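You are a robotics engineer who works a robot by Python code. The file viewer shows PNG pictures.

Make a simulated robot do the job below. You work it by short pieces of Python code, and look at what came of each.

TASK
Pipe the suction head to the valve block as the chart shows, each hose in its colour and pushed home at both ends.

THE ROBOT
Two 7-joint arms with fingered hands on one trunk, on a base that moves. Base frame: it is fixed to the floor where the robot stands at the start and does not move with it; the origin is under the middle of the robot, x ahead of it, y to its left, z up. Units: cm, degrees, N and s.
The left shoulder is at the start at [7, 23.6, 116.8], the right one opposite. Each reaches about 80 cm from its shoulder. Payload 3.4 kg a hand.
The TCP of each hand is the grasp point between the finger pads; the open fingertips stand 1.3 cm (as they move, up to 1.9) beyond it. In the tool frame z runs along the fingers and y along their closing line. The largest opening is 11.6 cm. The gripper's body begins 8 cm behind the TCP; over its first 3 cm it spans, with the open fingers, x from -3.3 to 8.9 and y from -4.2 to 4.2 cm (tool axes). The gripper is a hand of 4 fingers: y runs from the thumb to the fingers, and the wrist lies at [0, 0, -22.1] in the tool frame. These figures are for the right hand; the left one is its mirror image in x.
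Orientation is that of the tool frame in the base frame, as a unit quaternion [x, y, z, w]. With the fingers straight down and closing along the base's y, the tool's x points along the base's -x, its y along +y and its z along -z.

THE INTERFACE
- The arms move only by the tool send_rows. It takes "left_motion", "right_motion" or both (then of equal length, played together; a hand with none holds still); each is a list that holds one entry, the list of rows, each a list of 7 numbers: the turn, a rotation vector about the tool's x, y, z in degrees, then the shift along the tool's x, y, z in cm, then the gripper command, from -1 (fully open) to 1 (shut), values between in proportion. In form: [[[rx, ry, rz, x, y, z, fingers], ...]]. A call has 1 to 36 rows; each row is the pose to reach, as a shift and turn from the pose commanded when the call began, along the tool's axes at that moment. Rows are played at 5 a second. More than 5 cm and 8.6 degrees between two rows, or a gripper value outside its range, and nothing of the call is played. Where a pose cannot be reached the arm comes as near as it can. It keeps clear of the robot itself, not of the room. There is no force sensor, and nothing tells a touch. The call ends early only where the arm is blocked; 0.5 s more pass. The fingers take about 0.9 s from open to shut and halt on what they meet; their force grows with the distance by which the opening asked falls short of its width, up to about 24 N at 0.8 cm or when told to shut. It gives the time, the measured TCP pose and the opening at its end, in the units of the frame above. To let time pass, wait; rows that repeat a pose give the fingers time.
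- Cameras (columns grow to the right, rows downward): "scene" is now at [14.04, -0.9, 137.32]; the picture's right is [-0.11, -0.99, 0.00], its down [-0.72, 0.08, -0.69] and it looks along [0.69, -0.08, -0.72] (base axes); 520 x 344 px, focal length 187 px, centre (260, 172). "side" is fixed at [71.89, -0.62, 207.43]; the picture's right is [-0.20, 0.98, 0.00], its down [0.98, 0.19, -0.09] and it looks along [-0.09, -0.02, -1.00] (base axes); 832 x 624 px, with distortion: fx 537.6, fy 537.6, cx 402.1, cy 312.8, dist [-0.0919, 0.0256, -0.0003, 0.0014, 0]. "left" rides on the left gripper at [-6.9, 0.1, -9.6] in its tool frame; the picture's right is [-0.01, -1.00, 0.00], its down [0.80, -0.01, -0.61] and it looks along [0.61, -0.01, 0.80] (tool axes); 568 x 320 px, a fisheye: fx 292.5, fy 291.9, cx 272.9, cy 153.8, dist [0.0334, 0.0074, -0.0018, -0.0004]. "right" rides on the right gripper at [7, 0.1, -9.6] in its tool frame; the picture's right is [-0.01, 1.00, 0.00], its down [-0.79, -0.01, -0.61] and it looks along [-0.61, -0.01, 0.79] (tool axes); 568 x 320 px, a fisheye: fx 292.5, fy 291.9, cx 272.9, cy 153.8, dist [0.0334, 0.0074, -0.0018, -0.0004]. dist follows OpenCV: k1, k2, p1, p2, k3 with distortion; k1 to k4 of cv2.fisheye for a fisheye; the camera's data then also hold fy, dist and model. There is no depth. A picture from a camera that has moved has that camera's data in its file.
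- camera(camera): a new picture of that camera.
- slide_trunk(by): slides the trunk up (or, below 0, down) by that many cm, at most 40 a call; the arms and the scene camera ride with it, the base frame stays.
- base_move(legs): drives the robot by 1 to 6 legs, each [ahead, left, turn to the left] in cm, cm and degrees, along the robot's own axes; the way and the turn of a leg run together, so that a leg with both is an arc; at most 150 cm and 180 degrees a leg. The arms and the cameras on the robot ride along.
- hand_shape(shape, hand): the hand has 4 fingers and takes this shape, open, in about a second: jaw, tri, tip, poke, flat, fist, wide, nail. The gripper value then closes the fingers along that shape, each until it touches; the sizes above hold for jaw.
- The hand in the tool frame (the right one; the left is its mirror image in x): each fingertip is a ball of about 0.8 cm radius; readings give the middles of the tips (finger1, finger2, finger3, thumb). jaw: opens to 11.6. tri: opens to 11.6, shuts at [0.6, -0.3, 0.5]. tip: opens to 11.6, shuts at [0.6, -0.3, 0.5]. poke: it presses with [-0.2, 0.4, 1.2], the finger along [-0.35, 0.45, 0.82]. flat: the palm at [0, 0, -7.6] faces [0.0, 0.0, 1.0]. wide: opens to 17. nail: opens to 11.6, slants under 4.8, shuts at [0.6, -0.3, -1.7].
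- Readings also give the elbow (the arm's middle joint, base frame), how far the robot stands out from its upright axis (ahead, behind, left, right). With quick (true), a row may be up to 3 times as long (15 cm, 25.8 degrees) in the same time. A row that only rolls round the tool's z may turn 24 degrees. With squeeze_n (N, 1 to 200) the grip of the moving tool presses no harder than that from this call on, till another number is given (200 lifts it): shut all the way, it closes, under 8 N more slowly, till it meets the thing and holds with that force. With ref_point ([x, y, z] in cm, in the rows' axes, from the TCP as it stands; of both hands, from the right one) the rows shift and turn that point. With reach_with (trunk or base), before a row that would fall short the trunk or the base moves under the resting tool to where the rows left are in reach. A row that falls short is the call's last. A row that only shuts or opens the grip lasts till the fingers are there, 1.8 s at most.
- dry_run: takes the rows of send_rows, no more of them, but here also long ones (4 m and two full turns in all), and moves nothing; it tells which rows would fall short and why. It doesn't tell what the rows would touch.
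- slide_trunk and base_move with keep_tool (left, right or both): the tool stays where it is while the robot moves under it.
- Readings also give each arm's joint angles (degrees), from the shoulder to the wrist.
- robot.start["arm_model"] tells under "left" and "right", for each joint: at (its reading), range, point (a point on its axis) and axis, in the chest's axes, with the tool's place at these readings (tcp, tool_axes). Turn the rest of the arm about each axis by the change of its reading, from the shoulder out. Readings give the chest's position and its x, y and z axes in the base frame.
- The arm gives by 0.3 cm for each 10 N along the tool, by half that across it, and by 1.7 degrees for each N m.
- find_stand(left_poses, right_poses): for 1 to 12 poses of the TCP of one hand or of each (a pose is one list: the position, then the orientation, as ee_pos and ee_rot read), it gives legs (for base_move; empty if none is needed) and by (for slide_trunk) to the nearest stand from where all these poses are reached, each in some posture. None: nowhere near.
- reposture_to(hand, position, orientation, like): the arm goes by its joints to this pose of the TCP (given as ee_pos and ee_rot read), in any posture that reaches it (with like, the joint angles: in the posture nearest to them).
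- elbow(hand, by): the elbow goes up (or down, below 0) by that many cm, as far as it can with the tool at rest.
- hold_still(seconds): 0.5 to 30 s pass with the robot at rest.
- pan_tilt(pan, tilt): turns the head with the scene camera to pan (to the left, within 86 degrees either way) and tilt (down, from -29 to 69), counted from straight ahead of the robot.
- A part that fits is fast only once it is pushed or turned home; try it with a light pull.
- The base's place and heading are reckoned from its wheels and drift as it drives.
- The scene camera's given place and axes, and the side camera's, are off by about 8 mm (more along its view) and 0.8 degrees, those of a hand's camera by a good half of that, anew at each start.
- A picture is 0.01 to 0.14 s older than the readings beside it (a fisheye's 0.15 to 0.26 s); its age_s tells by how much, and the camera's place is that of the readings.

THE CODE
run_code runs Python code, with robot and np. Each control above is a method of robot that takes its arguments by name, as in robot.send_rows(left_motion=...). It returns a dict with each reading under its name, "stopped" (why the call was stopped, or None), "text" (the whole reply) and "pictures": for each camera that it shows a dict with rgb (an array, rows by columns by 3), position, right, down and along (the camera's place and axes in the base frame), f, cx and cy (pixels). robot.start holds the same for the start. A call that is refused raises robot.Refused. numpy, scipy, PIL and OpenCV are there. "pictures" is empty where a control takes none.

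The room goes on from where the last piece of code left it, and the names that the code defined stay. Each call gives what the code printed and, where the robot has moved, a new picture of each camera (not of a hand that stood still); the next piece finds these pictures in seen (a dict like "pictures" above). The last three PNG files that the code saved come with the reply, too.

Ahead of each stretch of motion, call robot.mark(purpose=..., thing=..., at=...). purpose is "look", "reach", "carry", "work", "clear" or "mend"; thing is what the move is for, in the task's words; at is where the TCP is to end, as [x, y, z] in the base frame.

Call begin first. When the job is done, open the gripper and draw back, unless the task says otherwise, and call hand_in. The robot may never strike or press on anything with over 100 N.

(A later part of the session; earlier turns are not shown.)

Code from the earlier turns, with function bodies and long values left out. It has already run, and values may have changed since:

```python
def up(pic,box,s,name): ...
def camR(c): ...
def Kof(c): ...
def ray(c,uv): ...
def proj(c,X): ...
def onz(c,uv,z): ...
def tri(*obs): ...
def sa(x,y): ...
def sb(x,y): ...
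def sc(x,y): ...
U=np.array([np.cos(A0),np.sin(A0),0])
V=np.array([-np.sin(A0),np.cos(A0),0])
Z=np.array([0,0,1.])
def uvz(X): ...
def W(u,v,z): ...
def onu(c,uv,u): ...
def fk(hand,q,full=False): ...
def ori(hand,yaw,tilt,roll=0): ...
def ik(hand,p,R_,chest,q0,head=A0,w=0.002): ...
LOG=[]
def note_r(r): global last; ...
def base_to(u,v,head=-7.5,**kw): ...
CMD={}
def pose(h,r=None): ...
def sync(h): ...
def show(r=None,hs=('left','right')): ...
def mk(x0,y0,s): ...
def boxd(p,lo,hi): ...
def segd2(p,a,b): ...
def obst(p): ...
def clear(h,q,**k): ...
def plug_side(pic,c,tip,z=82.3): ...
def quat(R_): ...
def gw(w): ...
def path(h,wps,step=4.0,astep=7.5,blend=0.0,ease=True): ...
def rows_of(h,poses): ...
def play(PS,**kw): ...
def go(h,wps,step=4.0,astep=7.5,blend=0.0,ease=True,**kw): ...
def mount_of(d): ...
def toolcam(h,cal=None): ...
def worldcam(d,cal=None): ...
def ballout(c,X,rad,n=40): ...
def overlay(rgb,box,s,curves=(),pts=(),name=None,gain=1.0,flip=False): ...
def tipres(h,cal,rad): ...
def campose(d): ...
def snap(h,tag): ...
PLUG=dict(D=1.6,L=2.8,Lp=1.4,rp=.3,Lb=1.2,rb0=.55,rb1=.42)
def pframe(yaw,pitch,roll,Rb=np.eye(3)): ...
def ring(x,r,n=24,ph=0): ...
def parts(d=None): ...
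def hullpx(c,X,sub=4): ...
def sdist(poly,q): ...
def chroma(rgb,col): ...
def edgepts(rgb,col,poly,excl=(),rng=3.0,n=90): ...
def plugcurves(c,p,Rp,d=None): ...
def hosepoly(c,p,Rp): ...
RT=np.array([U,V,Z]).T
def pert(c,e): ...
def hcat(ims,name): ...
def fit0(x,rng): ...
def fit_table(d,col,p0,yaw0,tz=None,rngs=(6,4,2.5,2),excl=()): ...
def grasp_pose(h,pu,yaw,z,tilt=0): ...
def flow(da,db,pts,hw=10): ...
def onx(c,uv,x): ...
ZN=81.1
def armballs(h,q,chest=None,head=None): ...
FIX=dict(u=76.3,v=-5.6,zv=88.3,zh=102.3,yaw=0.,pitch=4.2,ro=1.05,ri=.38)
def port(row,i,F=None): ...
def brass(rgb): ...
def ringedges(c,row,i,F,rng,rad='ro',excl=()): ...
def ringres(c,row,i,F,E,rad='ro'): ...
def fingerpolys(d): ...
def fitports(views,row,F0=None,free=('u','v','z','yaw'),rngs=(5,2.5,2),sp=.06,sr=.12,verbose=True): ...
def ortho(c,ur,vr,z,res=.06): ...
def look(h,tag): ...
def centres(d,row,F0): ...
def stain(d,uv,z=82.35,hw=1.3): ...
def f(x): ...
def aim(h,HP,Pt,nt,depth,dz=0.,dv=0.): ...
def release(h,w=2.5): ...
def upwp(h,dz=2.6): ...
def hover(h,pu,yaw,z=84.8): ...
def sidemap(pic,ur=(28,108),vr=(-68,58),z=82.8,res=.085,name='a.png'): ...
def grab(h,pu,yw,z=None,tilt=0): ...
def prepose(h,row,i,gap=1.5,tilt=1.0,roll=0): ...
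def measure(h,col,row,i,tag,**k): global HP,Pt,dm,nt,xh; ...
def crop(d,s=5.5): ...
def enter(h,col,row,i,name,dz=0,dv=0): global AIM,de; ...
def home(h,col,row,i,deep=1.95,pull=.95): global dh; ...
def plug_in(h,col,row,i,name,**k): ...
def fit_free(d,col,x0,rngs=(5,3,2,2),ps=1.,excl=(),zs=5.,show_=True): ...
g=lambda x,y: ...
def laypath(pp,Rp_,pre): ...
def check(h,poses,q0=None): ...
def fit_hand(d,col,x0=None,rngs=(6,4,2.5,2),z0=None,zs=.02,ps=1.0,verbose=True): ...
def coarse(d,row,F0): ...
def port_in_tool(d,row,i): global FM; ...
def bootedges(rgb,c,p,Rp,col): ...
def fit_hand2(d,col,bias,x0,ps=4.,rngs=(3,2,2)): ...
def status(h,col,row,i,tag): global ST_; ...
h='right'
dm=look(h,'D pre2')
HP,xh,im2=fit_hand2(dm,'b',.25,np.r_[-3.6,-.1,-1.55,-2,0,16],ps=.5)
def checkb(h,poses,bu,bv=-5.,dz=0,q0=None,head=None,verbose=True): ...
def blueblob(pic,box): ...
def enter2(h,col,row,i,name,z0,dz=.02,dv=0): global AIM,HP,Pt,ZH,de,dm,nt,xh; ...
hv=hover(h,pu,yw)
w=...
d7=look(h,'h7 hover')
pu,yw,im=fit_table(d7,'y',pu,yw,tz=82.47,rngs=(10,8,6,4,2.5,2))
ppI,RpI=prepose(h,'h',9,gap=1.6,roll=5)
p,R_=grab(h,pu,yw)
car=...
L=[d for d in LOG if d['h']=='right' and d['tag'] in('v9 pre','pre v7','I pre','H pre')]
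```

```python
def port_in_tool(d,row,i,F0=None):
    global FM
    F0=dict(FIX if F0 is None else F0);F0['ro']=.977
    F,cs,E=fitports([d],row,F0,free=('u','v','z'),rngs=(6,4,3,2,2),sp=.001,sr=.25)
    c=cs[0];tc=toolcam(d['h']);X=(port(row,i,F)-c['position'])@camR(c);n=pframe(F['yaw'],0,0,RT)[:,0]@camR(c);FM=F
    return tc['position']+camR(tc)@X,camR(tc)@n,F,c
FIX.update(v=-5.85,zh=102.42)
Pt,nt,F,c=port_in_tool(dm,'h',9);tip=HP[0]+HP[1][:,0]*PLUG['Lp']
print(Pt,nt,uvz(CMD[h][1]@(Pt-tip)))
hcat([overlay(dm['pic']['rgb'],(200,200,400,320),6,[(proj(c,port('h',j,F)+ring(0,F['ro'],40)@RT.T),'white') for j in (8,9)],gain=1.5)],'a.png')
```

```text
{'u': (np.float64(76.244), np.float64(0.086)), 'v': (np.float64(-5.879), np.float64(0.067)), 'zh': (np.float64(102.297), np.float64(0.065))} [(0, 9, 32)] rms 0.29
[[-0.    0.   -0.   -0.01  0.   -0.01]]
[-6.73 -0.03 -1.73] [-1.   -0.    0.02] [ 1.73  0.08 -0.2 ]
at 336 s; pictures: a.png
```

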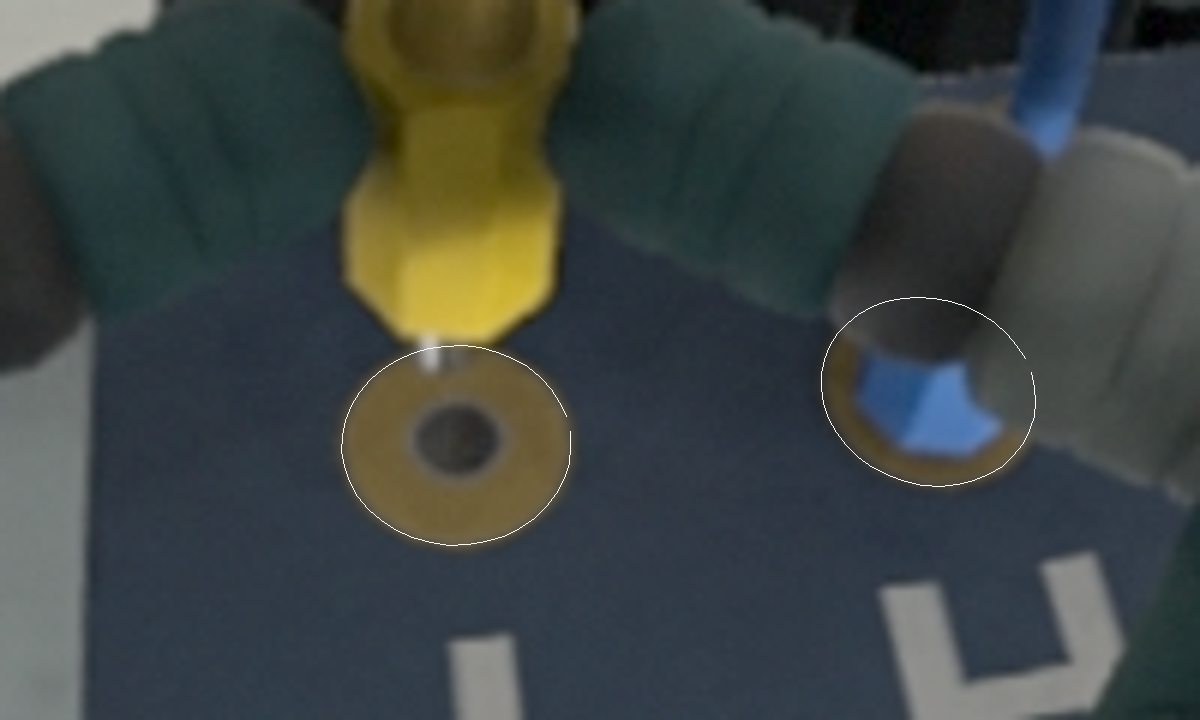

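```python
ok=enter2(h,'y','h',9,'yellow hose 7 into head port I',-1.88,dz=.06)
print(ok)
if ok: home(h,'y','h',9,deep=2.1,pull=1.0)
```

```text
near: port-tip [ 0.22 -0.04  0.  ] [(5, 17), (9, 27)] hand err [-0.06  0.05  0.16] fit [-3.67 -0.06 -1.89 -1.46  0.12  5.1   0.35]
enter front [-3.67 -0.05 -1.89] yaw/pitch/roll/bias [-1.29  0.26  4.35  0.42] port [-4.5  -0.1  -1.83] gap 0.82 shift 0.02 [(5, 25), (9, 14)] err [-0.14 -0.13  0.14] tips [[-1.92, 1.3, -1.83], [-1.95, -1.3, -1.83]]
True
pressed err [-0.67 -0.13  0.13]
pulled front [-3.74 -0.03 -1.9 ] yaw/pitch/roll/bias [-0.16  0.38  6.06  0.46] port [-3.89 -0.04 -1.85] gap 0.15 shift 0.07 [(5, 34), (9, 9)] err [ 0.16 -0.02  0.22] tips [[-1.89, 1.24, -1.85], [-1.9, -1.33, -1.79]]
at 343 s; pictures: scene, right, side, a.png
```

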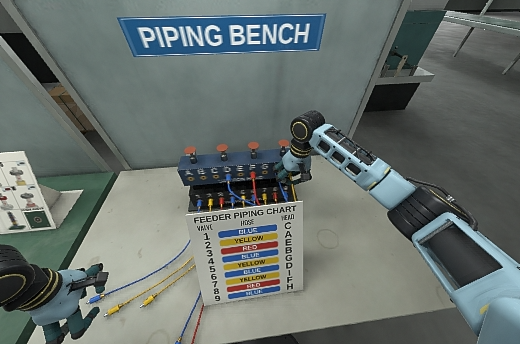

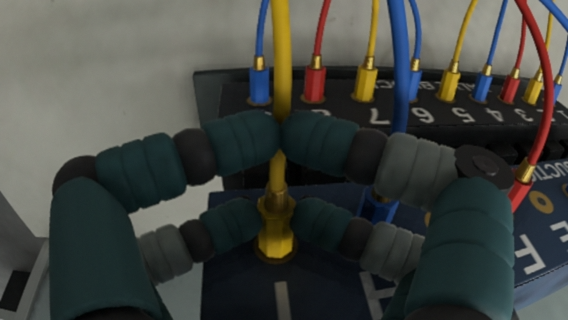

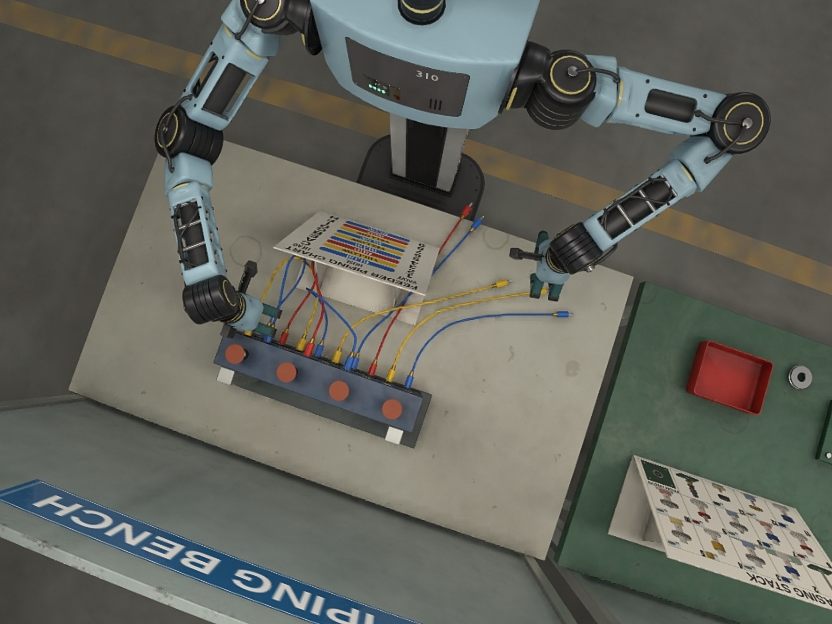

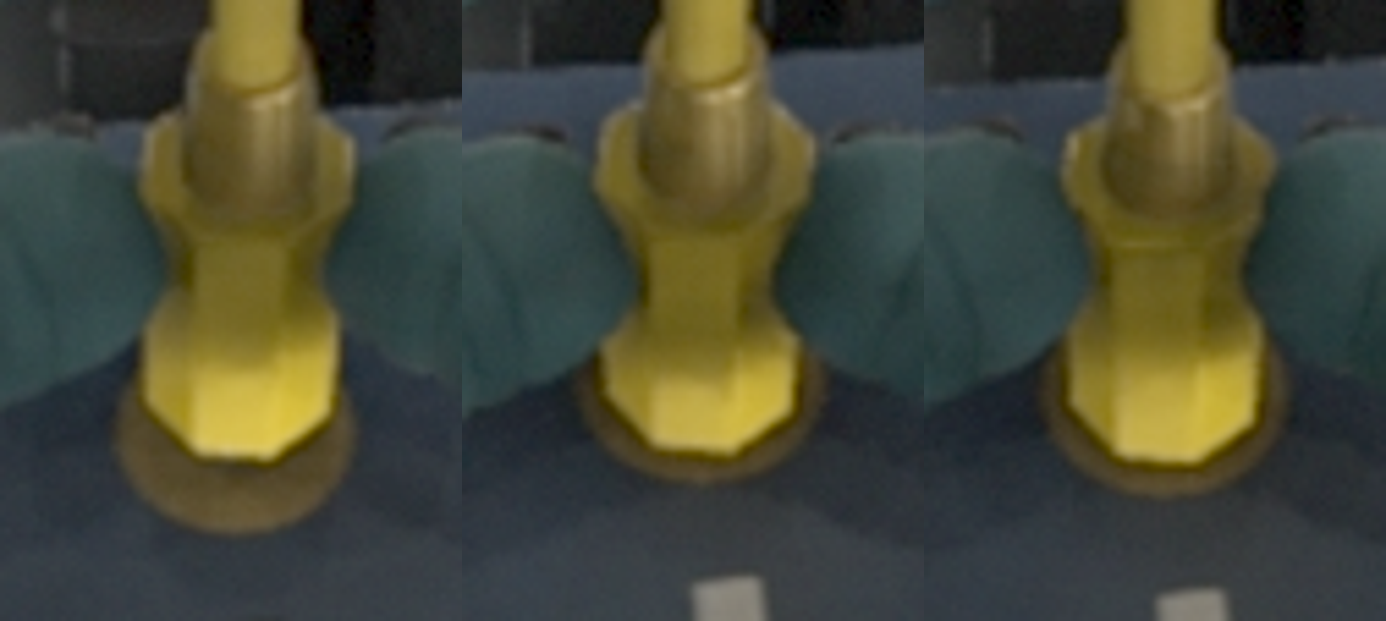

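```python
ZH=None
sidemap(seen['side'],(26,82),(-5,52),res=.06,name='a.png')
hl='left'
ppG,RpG=prepose(hl,'h',7,gap=1.6);ppE,RpE=prepose(hl,'h',5,gap=1.6);ppB,RpB=prepose(hl,'h',2,gap=1.6);ppC,RpC=prepose(hl,'h',3,gap=1.6);ppA,RpA=prepose(hl,'h',1,gap=1.6,roll=-5)
g5=grasp_pose(hl,(46,26.5),118,ZN);g4=grasp_pose(hl,(33.7,15.3),158,ZN);g3=grasp_pose(hl,(31.6,11.9),166,ZN)
for b in [(16,-5),(16,-9),(19,-5),(19,-8),(21,-5),(13,-5),(13,-9)]:
    print('--',b)
    for nm,ps in dict(G=[(ppG+U*3.8,RpG,1)],E=[(ppE+U*3.8,RpE,1)],g5=[g5+(1,),(g5[0]+Z*6,g5[1],1)],g4=[g4+(1,),(g4[0]+Z*5,g4[1],1)],g3=[g3+(1,),(g3[0]+Z*5,g3[1],1)]).items():
        print(nm,end=' ');checkb(hl,ps,*b)
```

```text
-- (16, -5)
G 16 -5 0 ikerr 1.61 margin [ 89.   0.  57.  16.  80.  36. 123.] (0.7, 'head', 'knuckle', (np.float64(73.0), np.float64(-14.0), np.float64(100.0)))
E 16 -5 0 ikerr 0.01 margin [ 86.  19.  51.  38.  75.  34. 127.] (-0.5, 'head', 'knuckle', (np.float64(73.0), np.float64(-6.0), np.float64(100.0)))
g5 16 -5 0 ikerr 0.00 margin [100.  73.  33.  21. 104.  54.  83.] (5.7, 'chart', 'cam', (np.float64(48.0), np.float64(23.0), np.float64(87.0)))
g4 16 -5 0 ikerr 0.00 margin [110.  82.  40.   6. 128.  43.  18.] (2.8, 'chart', 'cam', (np.float64(37.0), np.float64(14.0), np.float64(81.0)))
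g3 16 -5 0 ikerr 0.00 margin [104.  77.  43.   6. 132.  37.   6.] (3.8, 'chart', 'cam', (np.float64(35.0), np.float64(11.0), np.float64(81.0)))
-- (16, -9)
G 16 -9 0 ikerr 0.15 margin [ 88.   1.  52.  12.  74.  33. 118.] (-0.3, 'head', 'knuckle', (np.float64(73.0), np.float64(-14.0), np.float64(100.0)))
E 16 -9 0 ikerr 0.01 margin [ 85.  28.  51.  49.  75.  34. 128.] (-0.5, 'head', 'knuckle', (np.float64(73.0), np.float64(-6.0), np.float64(100.0)))
g5 16 -9 0 ikerr 0.00 margin [ 98.  67.  30.  23. 101.  57.  90.] (5.7, 'chart', 'cam', (np.float64(48.0), np.float64(23.0), np.float64(87.0)))
g4 16 -9 0 ikerr 0.00 margin [114.  74.  36.   5. 127.  49.  22.] (2.8, 'chart', 'cam', (np.float64(37.0), np.float64(14.0), np.float64(81.0)))
g3 16 -9 0 ikerr 0.00 margin [107.  79.  40.   4. 132.  44.   9.] (3.8, 'chart', 'cam', (np.float64(35.0), np.float64(11.0), np.float64(81.0)))
-- (19, -5)
G 19 -5 0 ikerr 0.03 margin [ 88.   0.  52.  20.  75.  33. 127.] (-0.4, 'head', 'knuckle', (np.float64(73.0), np.float64(-14.0), np.float64(100.0)))
E 19 -5 0 ikerr 0.01 margin [ 85.  26.  50.  55.  75.  34. 136.] (-0.5, 'head', 'knuckle', (np.float64(73.0), np.float64(-6.0), np.float64(100.0)))
g5 19 -5 0 ikerr 0.00 margin [102.  70.  31.  16. 108.  55.  79.] (5.7, 'chart', 'cam', (np.float64(48.0), np.float64(23.0), np.float64(87.0)))
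g4 19 -5 0 ikerr 0.00 margin [106.  81.  39.   3. 134.  42.  15.] (2.8, 'chart', 'cam', (np.float64(37.0), np.float64(14.0), np.float64(81.0)))
g3 19 -5 0 ikerr 0.00 margin [100.  78.  42.   3. 138.  35.   3.] (3.8, 'chart', 'cam', (np.float64(35.0), np.float64(11.0), np.float64(81.0)))
-- (19, -8)
G 19 -8 0 ikerr 0.01 margin [ 87.  12.  51.  38.  75.  33. 133.] (-0.4, 'head', 'knuckle', (np.float64(73.0), np.float64(-14.0), np.float64(100.0)))
E 19 -8 0 ikerr 0.00 margin [ 85.  32.  50.  61.  75.  35. 136.] (-0.5, 'head', 'knuckle', (np.float64(73.0), np.float64(-6.0), np.float64(100.0)))
g5 19 -8 0 ikerr 0.00 margin [100.  65.  29.  17. 106.  57.  85.] (5.7, 'chart', 'cam', (np.float64(48.0), np.float64(23.0), np.float64(87.0)))
g4 19 -8 0 ikerr 0.00 margin [109.  74.  36.   2. 134.  47.  18.] (2.8, 'chart', 'cam', (np.float64(37.0), np.float64(14.0), np.float64(81.0)))
g3 19 -8 0 ikerr 0.00 margin [103.  80.  39.   1. 138.  41.   5.] (3.8, 'chart', 'cam', (np.float64(35.0), np.float64(11.0), np.float64(81.0)))
-- (21, -5)
G 21 -5 0 ikerr 0.01 margin [ 87.   9.  51.  38.  76.  33. 137.] (-0.4, 'head', 'knuckle', (np.float64(73.0), np.float64(-14.0), np.float64(100.0)))
E 21 -5 0 ikerr 0.00 margin [ 85.  29.  50.  63.  76.  34. 141.] (-0.5, 'head', 'knuckle', (np.float64(73.0), np.float64(-6.0), np.float64(100.0)))
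g5 21 -5 0 ikerr 0.00 margin [103.  67.  30.  12. 112.  55.  76.] (5.7, 'chart', 'cam', (np.float64(48.0), np.float64(23.0), np.float64(87.0)))
g4 21 -5 0 ikerr 0.00 margin [103.  81.  38.   1. 138.  41.  13.] (2.8, 'chart', 'cam', (np.float64(37.0), np.float64(14.0), np.float64(81.0)))
g3 21 -5 0 ikerr 0.00 margin [ 97.  78.  41.   1. 143.  34.   1.] (3.8, 'chart', 'cam', (np.float64(35.0), np.float64(11.0), np.float64(81.0)))
-- (13, -5)
G 13 -5 0 ikerr 3.28 margin [ 88.   0.  57.  13.  80.  39. 121.] (1.9, 'head', 'knuckle', (np.float64(73.0), np.float64(-14.0), np.float64(100.0)))
E 13 -5 0 ikerr 0.62 margin [ 88.   5.  53.  10.  74.  34. 112.] (-0.0, 'head', 'knuckle', (np.float64(73.0), np.float64(-6.0), np.float64(100.0)))
g5 13 -5 0 ikerr 0.00 margin [99. 77. 34. 27. 99. 54. 87.] (5.7, 'chart', 'cam', (np.float64(48.0), np.float64(23.0), np.float64(87.0)))
g4 13 -5 0 ikerr 0.00 margin [113.  81.  42.  10. 122.  44.  22.] (2.8, 'chart', 'cam', (np.float64(37.0), np.float64(14.0), np.float64(81.0)))
g3 13 -5 0 ikerr 0.00 margin [108.  76.  44.   9. 126.  38.   9.] (3.8, 'chart', 'cam', (np.float64(35.0), np.float64(11.0), np.float64(81.0)))
-- (13, -9)
G 13 -9 0 ikerr 1.90 margin [ 88.   1.  53.  10.  75.  37. 116.] (1.0, 'head', 'knuckle', (np.float64(73.0), np.float64(-14.0), np.float64(100.0)))
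E 13 -9 0 ikerr 0.02 margin [ 87.  18.  52.  27.  74.  34. 116.] (-0.5, 'head', 'knuckle', (np.float64(73.0), np.float64(-6.0), np.float64(100.0)))
g5 13 -9 0 ikerr 0.00 margin [97. 72. 32. 29. 97. 57. 94.] (5.7, 'chart', 'cam', (np.float64(48.0), np.float64(23.0), np.float64(87.0)))
g4 13 -9 0 ikerr 0.00 margin [115.  76.  38.   9. 121.  49.  26.] (2.8, 'chart', 'cam', (np.float64(37.0), np.float64(14.0), np.float64(81.0)))
g3 13 -9 0 ikerr 0.00 margin [111.  81.  41.   7. 125.  44.  13.] (3.8, 'chart', 'cam', (np.float64(35.0), np.float64(11.0), np.float64(81.0)))
at 343 s; pictures: a.png
```

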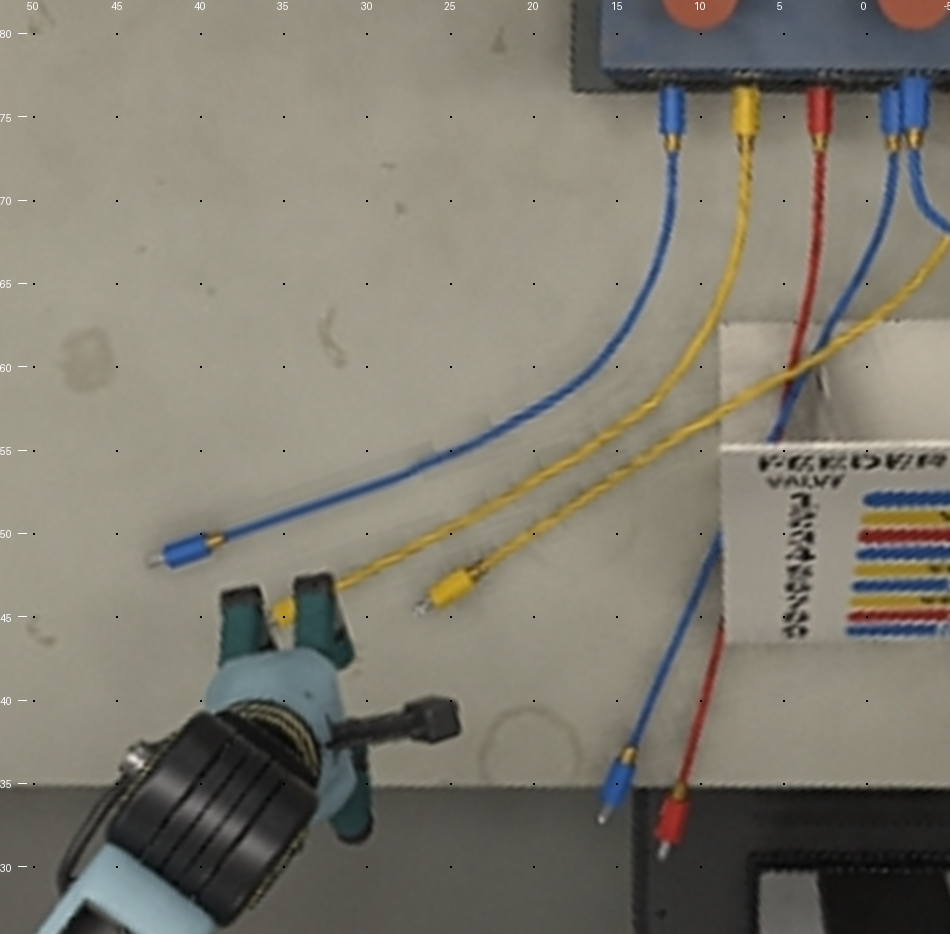

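```python
h='right'
pk=W(52,-42,102)
robot.mark(purpose='clear',thing='yellow hose 7 at head port I',at=pk.tolist())
release(h)
w=[upwp(h,3.2),(W(68,-30,105),ori(h,-6,0),gw(2.6)),(pk,ori(h,-25,5),gw(2.6))]
check(h,path(h,w,blend=1))
go(h,w,blend=1.)
h='left'
pu=(45.9,26.0);yw=121;hv=hover(h,pu,yw)
robot.mark(purpose='reach',thing='yellow hose 5, free plug',at=hv[0].tolist())
base_to(19,-9,-7.8)
w=[(hv[0]+Z*2.5,hv[1],gw(2.3),3.5),(hv[0],hv[1],gw(2.3),2.5)]
check(h,path(h,w,blend=.8))
go(h,w,blend=.8)
d5=look(h,'h5 hover');show()
pu,yw,im=fit_table(d5,'y',pu,yw,tz=82.35,rngs=(10,8,6,4,2.5,2))
hcat([im],'a.png')
```

```text
n 11 ikerr 0.0 worst [((-1.3, 'head', 'pin'), [72.1, -22.4, 101.1]), ((-0.9, 'head', 'pin'), [71.8, -22.7, 102.5])] qend [ 31.  95. -44. 129.  80. -75. -27.] elbow [ 24.81 -56.44 131.08]
n 6 ikerr 0.0 worst [((5.4, 'chart', 'cam'), [47.8, 22.8, 84.8]), ((5.4, 'chart', 'cam'), [47.8, 22.8, 85.8])] qend [  77.   79. -125.  123.   57.  -53.   88.] elbow [ 32.98  40.89 126.53]
t 350.5 stopped None base [17.53, -11.47, -8.1] chest [ 18.93  -9.28 129.77]
left uvz [47.92 22.89 84.85] err [0.12 0.06 0.05] [ 0.    0.   -0.24] w 2.4 elbow [ 32.67  40.83 126.4 ] q [75.7, 79.8, -123.9, 123.2, 56.5, -53.4, 86.7]
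   tips [[-1.84, 2.06, -1.72], [1.89, 1.95, -1.73], [1.9, -2.0, -1.68], [-1.88, -2.04, -1.77]]
right uvz [ 54.12 -45.9  102.01] err [ 0.08 -0.16 -0.19] [0.13 0.1  0.15] w 2.62 elbow [ 26.8  -60.13 131.25] q [32.3, 95.7, -45.9, 129.7, 80.3, -74.2, -27.7]
   tips [[1.93, 2.07, -1.72], [-1.89, 2.08, -1.7], [-1.94, -2.08, -1.82], [1.84, -2.09, -1.8]]
plug [46.01 25.61 83.04] yaw 123.8 roll -2.4 n 71 rms 0.27
at 350 s; pictures: scene, right, left, side, a.png
```

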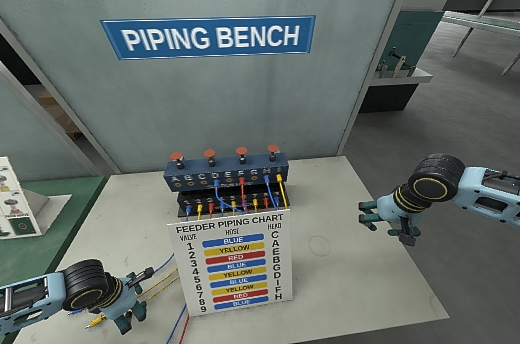

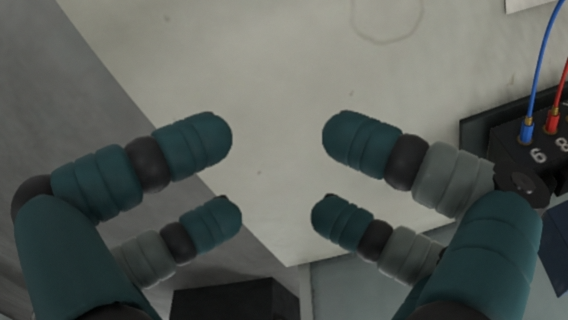

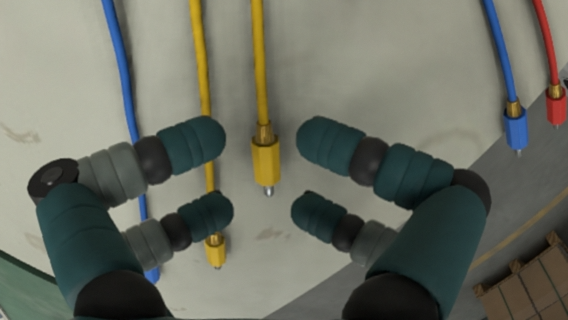

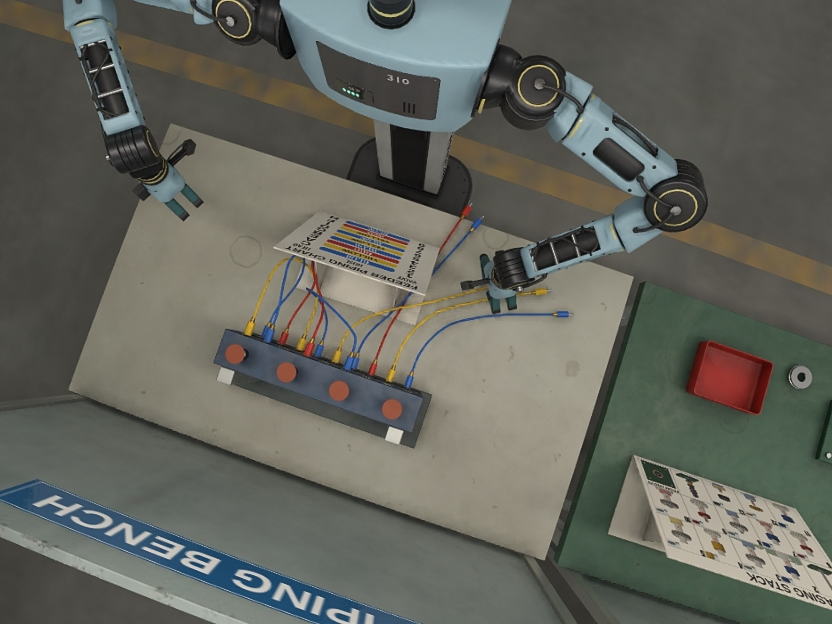

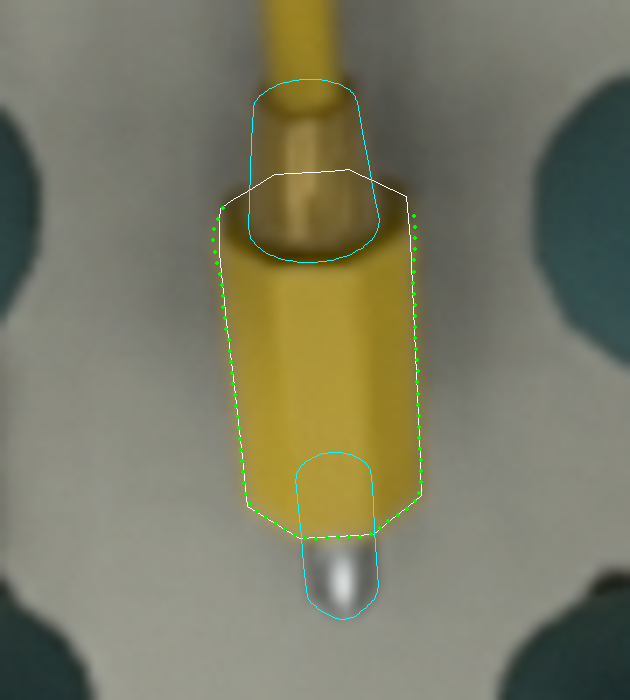

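```python
c=worldcam(d5);p,R_=grasp_pose(h,pu,yw,ZN)
for px in [(197,30),(201,75),(205,110),(210,175)]:
    X=onz(c,px,82.7);print(px,uvz(X),'tool',(R_.T@(X-p)).round(2))
for px in [(257,30),(260,75),(263,115)]:
    X=onz(c,px,82.9);print('own',px,uvz(X),'tool',(R_.T@(X-p)).round(2))
for px in [(517,130),(557,110),(519,150),(556,125)]:
    X=onz(c,px,83.0);print('4/3',px,uvz(X))
```

```text
(197, 30) [52.67 20.26 82.7 ] tool [-4.45  2.55 -1.6 ]
(201, 75) [51.61 22.09 82.7 ] tool [-2.34  2.7  -1.6 ]
(205, 110) [50.68 23.69 82.7 ] tool [-0.49  2.81 -1.6 ]
(210, 175) [48.74 27.47 82.7 ] tool [ 3.73  3.3  -1.6 ]
own (257, 30) [50.43 18.97 82.9 ] tool [-4.28 -0.02 -1.8 ]
own (260, 75) [49.3  20.68 82.9 ] tool [-2.23 -0.01 -1.8 ]
own (263, 115) [48.14 22.4  82.9 ] tool [-0.16 -0.02 -1.8 ]
4/3 (517, 130) [34.58 14.74 83.  ]
4/3 (557, 110) [32.77 11.68 83.  ]
4/3 (519, 150) [32.78 15.46 83.  ]
4/3 (556, 125) [31.58 12.26 83.  ]
at 350 s; pictures: none, as the robot has not moved
```

```python
def grab(h,pu,yw,z=None,tilt=0,w=2.4,dy=0.):
    p,R_=grasp_pose(h,pu,yw,ZN if z is None else z,tilt);p=p+R_[:,1]*dy
    ps=path(h,[(p+Z*1.5,R_,gw(w),1.8),(p,R_,gw(w),.75)],ease=False)
    play({h:ps+[ps[-1]]})
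    r=play({h:[(p,R_,1.0),(p,R_,1.0)]},squeeze_n=5)
    print('shut: err',uvz(pose(h)[0]-p),'tips',r[h+'_fingertips'])
    return p,R_
p,R_=grasp_pose(h,pu,yw,ZN)
car=[(p+Z*2.4,R_,1.,.9),(W(53,24,89),ori(h,105,0),1.,3.5),(W(62,22,97),ori(h,62,0),1.,3.5),(W(68.5,14,103.5),ori(h,20,1),1.,3.5),(W(69.4,3,105),ori(h,3,1),1.,3.2),(W(69.4,-9,105),ori(h,0,1),1.,3.),(ppG+Z*3.5+V*.5,RpG,1.,2.),(ppG,RpG,1.,1.3)]
check(h,path(h,[(p,R_,1.)]+car,blend=.8)+[(ppG+U*3.8,RpG,1)])
p,R_=grab(h,pu,yw,w=1.95,dy=-.05)
robot.mark(purpose='carry',thing='yellow hose 5 to head port G',at=ppG.tolist())
go(h,car,blend=.8)
measure(h,'y','h',7,'G pre')
for b in (.3,.45): H2,x2,im2=fit_hand2(dm,'y',b,xh,ps=.5)
L=[d for d in LOG if d['h']=='left' and (d['tag'].startswith('pre') or d['tag'].endswith('pre')) and d['tag']!='pressed'][-5:]
hcat([overlay(d['pic']['rgb'],(238,160,292,270),5.5,gain=1.6) for d in L],'b.png');print([d['tag'] for d in L])
```

```text
n 33 ikerr 0.0 worst [((-2.5, 'head', 'pin'), [73.3, -14.2, 100.4]), ((1.2, 'chart', 'cam'), [69.5, -14.2, 100.4])] qend [  87.   -7. -102.   46.   95.  -79.  -37.] elbow [ 52.57   7.87 127.8 ]
shut: err [ 0.08 -0.02  0.22] tips [[-1.92, 0.92, -1.61], [1.94, 1.42, -1.73], [1.9, -1.41, -1.78], [-1.94, -0.69, -1.65]]
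t 360.8 stopped None base [17.53, -11.47, -8.1] chest [ 19.18  -9.48 130.3 ]
left uvz [ 69.58 -14.16 100.53] err [0.09 0.06 0.15] [0.05 0.2  0.3 ] w 0.11 elbow [ 53.34  11.24 128.56] q [88.1, -0.2, -101.9, 63.0, 92.9, -78.2, -26.4]
   tips [[-1.84, 0.82, -1.64], [1.91, 1.31, -1.71], [1.85, -1.3, -1.72], [-1.92, -0.78, -1.7]]
in hand [ 3.76 -0.02 -1.97  0.87  1.14  1.03  0.34] n 63 rms 0.31 tip [ 5.21 -0.04 -2.  ]
{'u': (np.float64(76.159), np.float64(0.053)), 'v': (np.float64(-5.692), np.float64(0.039)), 'zh': (np.float64(102.407), np.float64(0.062))} [(0, 2, 36), (0, 3, 36), (0, 6, 6), (0, 7, 30)] rms 0.12
[[-0.    0.   -0.   -0.07 -0.01 -0.1 ]]
port in tool [ 6.49 -0.08 -1.72] [1.   0.01 0.01] port-tip (uvz) [ 1.29  0.03 -0.25]
G pre [ 3.73 -0.02 -1.99  1.12  0.64  0.74] n 62 rms 0.39 tip [ 5.18 -0.05 -2.01] sd [0.11 0.01 0.07 0.68 0.98 1.46]
G pre [ 3.83 -0.02 -1.92  1.14  0.63  0.67] n 62 rms 0.38 tip [ 5.27 -0.05 -1.93] sd [0.12 0.   0.08 0.66 0.98 1.58]
['pre v4', 'pre v5', 'pre v2', 'pre v1', 'G pre']
at 361 s; pictures: scene, left, side, a.png, b.png
```

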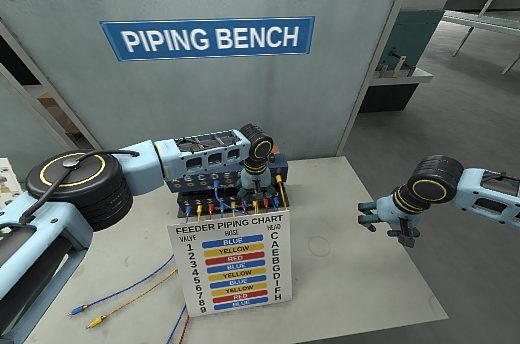

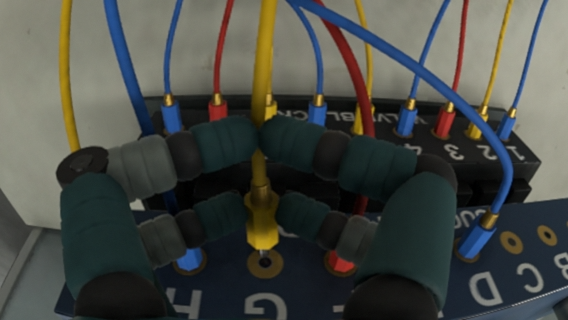

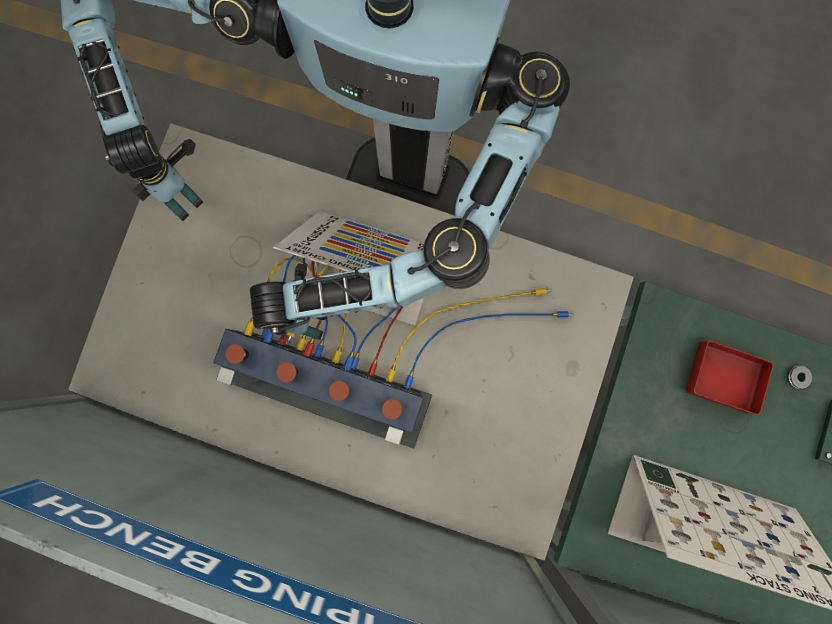

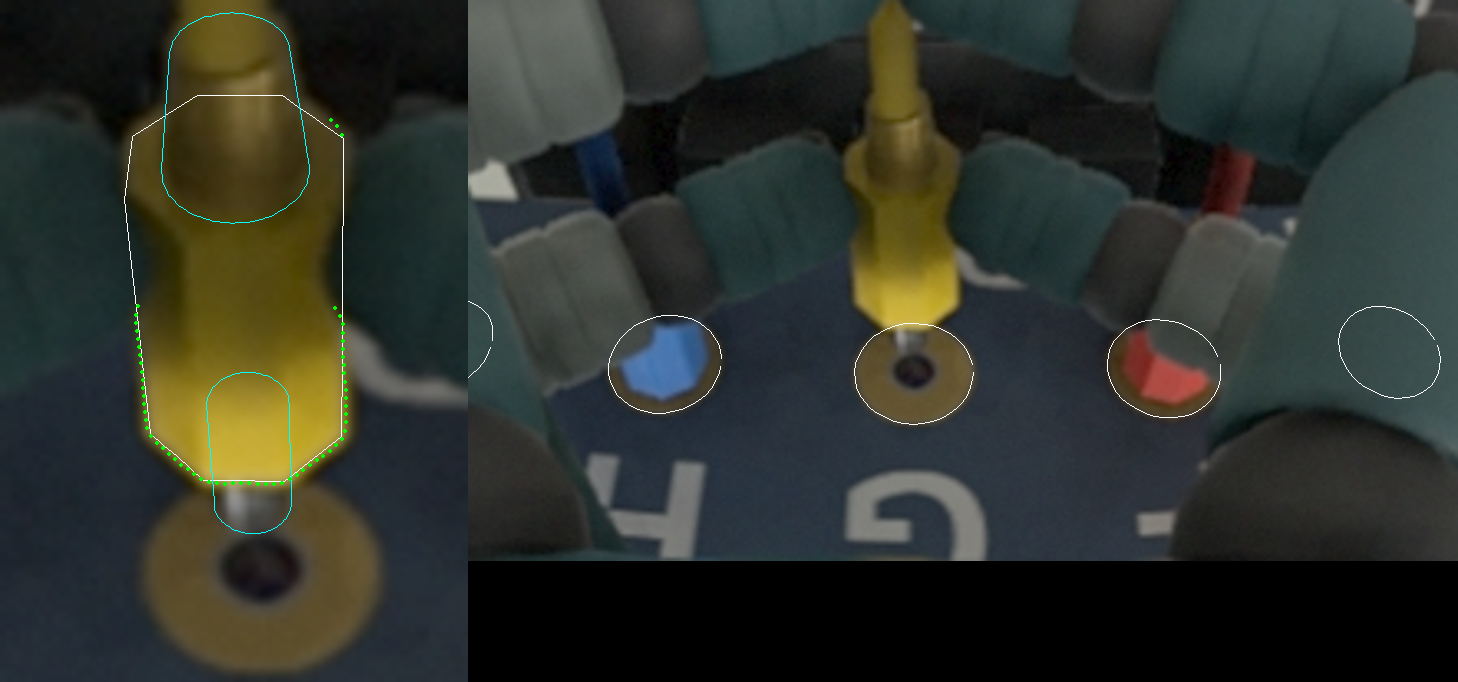

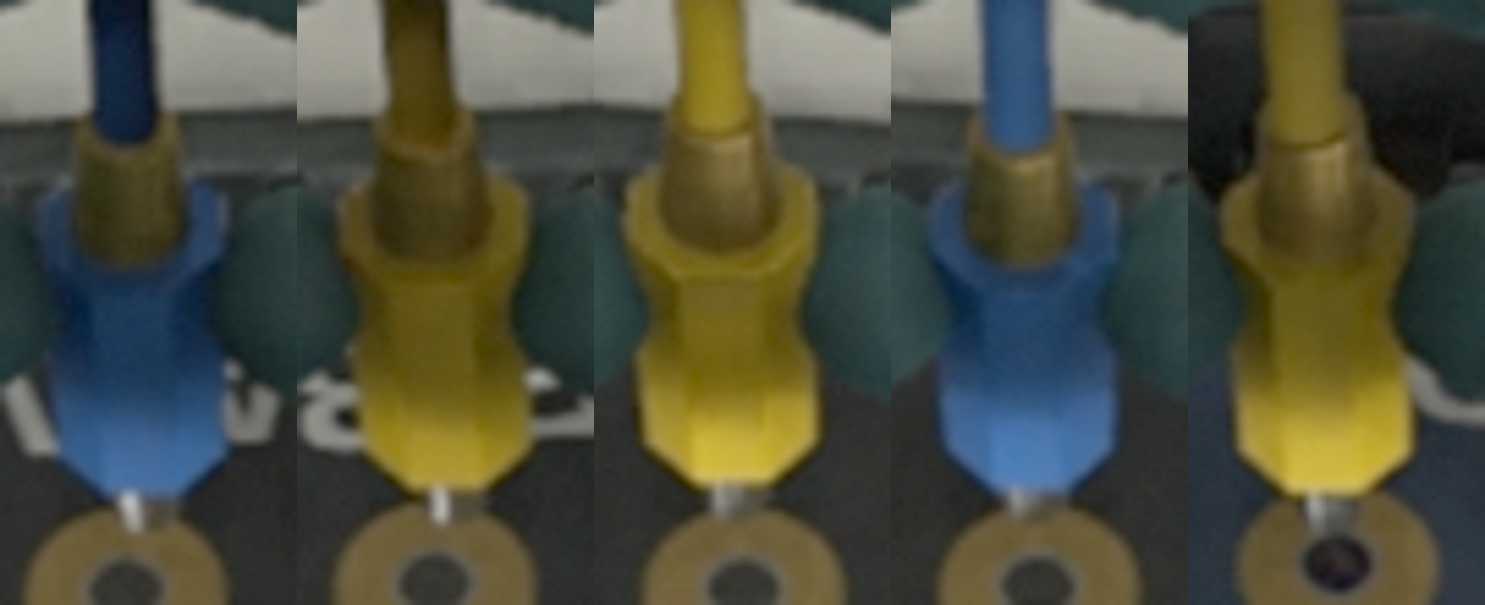

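```python
ok=enter2(h,'y','h',7,'yellow hose 5 into head port G',-1.93,dz=.03)
print(ok)
if ok: home(h,'y','h',7,deep=2.05,pull=1.0)
```

```text
near: port-tip [ 0.29 -0.01 -0.04] [(2, 28), (3, 36), (7, 22)] hand err [0.21 0.05 0.12] fit [ 3.81 -0.03 -1.94  2.48  0.23 -0.63  0.27]
enter front [ 3.71 -0.05 -1.96] yaw/pitch/roll/bias [1.29 0.72 0.55 0.48] port [ 4.68 -0.09 -1.9 ] gap 0.98 shift 0.10 [(2, 20), (3, 36), (7, 6)] err [-0.03  0.01  0.22] tips [[1.91, 1.31, -1.71], [1.96, -1.31, -1.77]]
True
pressed err [-0.55 -0.02  0.14]
pulled front [ 3.85 -0.01 -1.94] yaw/pitch/roll/bias [1.81 0.17 3.38 0.29] port [ 4.01 -0.07 -1.9 ] gap 0.15 shift 0.05 [(2, 15), (3, 36)] err [0.36 0.05 0.18] tips [[1.87, 1.31, -1.66], [1.85, -1.18, -1.69]]
at 367 s; pictures: scene, left, side, a.png
```

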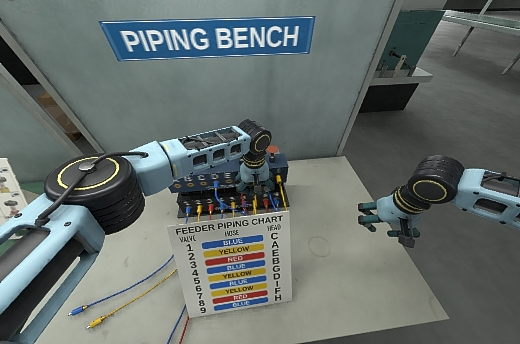

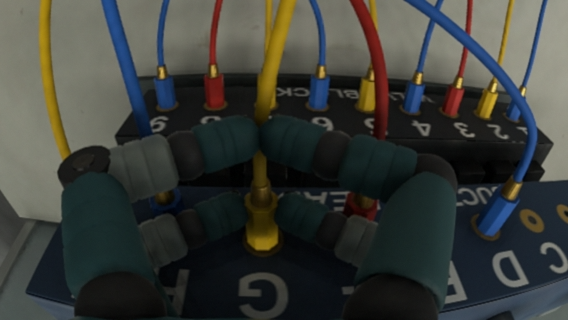

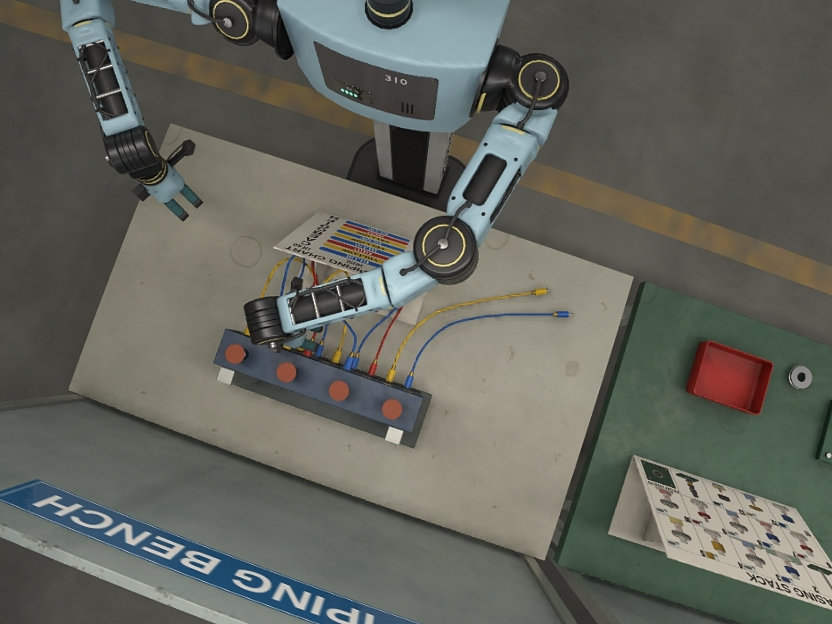

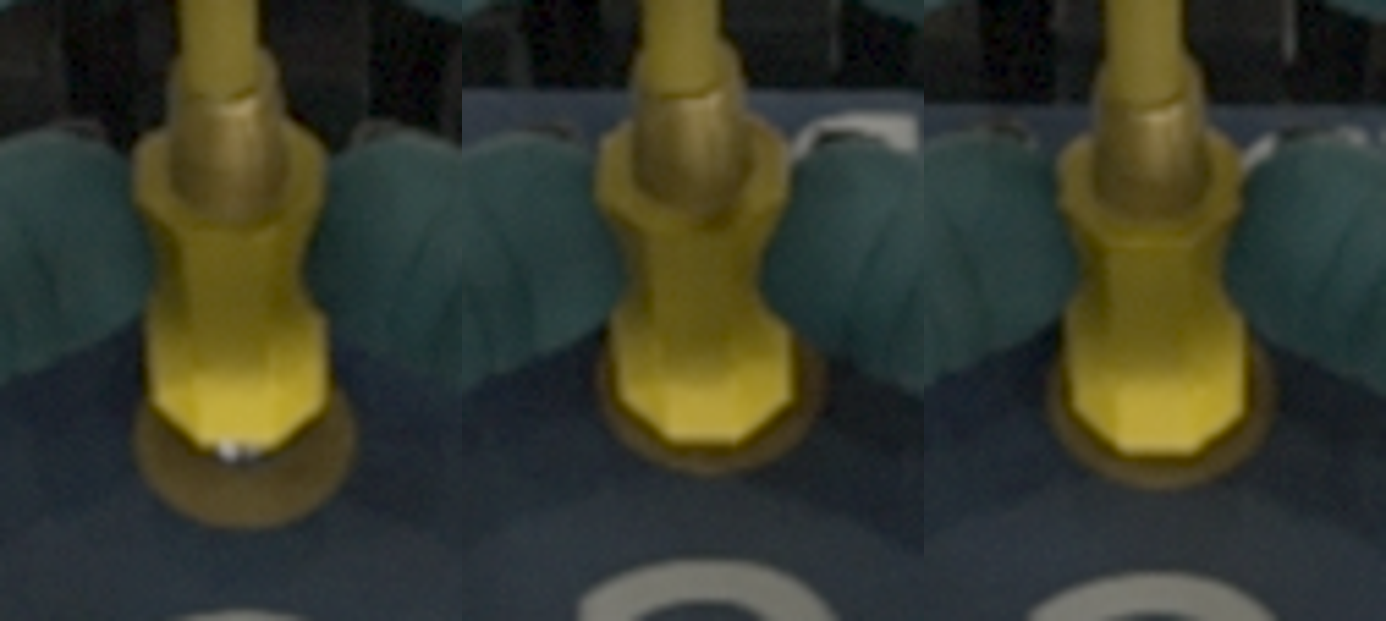

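```python
ZH=None
pu=(33.6,15.1);yw=160;hv=hover(h,pu,yw)
w=[upwp(h,3.8),(W(69.6,-6,106.3),ori(h,2,1),gw(2.2)),(W(68.5,12,106),ori(h,20,0),gw(2.2)),(W(61,22,101),ori(h,70,0),gw(2.2)),(W(51,22,94),ori(h,122,0),gw(2.2))]
w2=[(W(41,17,89),ori(h,150,0),gw(2.2)),(hv[0]+Z*1.5,hv[1],gw(2.2),3.),(hv[0],hv[1],gw(2.2),2.5)]
check(h,path(h,w,blend=.8))
Q=checkb(h,[(a[0],a[1],1) for a in w[-1:]+w2],15.5,-8)
robot.mark(purpose='clear',thing='yellow hose 5 at head port G',at=upwp(h,3.8)[0].tolist())
release(h,1.85)
w[0]=upwp(h,3.8)
robot.mark(purpose='reach',thing='blue hose 4, free plug',at=hv[0].tolist())
go(h,w,blend=.8)
base_to(15.5,-8,-7.8)
check(h,path(h,w2,blend=.8))
go(h,w2,blend=.8)
d4=look(h,'h4 hover');show(hs=[h])
pu,yw,im=fit_table(d4,'b',pu,yw,tz=82.35,rngs=(10,8,6,4,2.5,2))
x4,im2=fit_free(d4,'b',np.r_[pu,yw,0,0],ps=6.)
hcat([im,im2],'a.png')
```

```text
n 24 ikerr 0.0 worst [((-0.8, 'head', 'pin'), [71.6, -14.2, 101.0]), ((-0.5, 'head', 'pin'), [71.4, -14.2, 102.5])] qend [  84.   86. -114.  130.   69.  -68.   81.] elbow [ 30.77  41.18 128.5 ]
15.5 -8 0 ikerr 0.00 margin [91. 69. 33.  6. 92. 46. 19.] (4.5, 'chart', 'cam', (np.float64(37.0), np.float64(14.0), np.float64(85.0)))
n 8 ikerr 0.0 worst [((4.5, 'chart', 'cam'), [37.1, 13.8, 84.8]), ((4.7, 'chart', 'cam'), [40.4, 16.5, 88.6])] qend [  63.   68. -122.  136.   37.  -63.  155.] elbow [ 33.28  39.62 122.76]
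t 378.0 stopped None base [14.25, -10.14, -7.8] chest [ 15.66  -8.15 129.78]
left uvz [36.98 13.76 84.77] err [-0.1  -0.07 -0.03] [-0.11  0.01 -0.27] w 2.15 elbow [ 33.19  39.77 122.47] q [61.5, 67.6, -120.5, 136.1, 36.5, -63.6, 155.1]
   tips [[-1.94, 1.84, -1.7], [1.94, 1.94, -1.63], [1.87, -1.91, -1.66], [-1.91, -1.91, -1.75]]
plug [33.91 15.17 83.07] yaw 157.2 roll -1.0 n 73 rms 0.31
h4 hover free fit [ 34.1   15.09  83.27 157.17  -1.67  -1.  ] n 73 rms 0.20 sd [0.06 0.03 0.06 0.33 1.8  1.98]
at 378 s; pictures: scene, right, left, side, a.png
```

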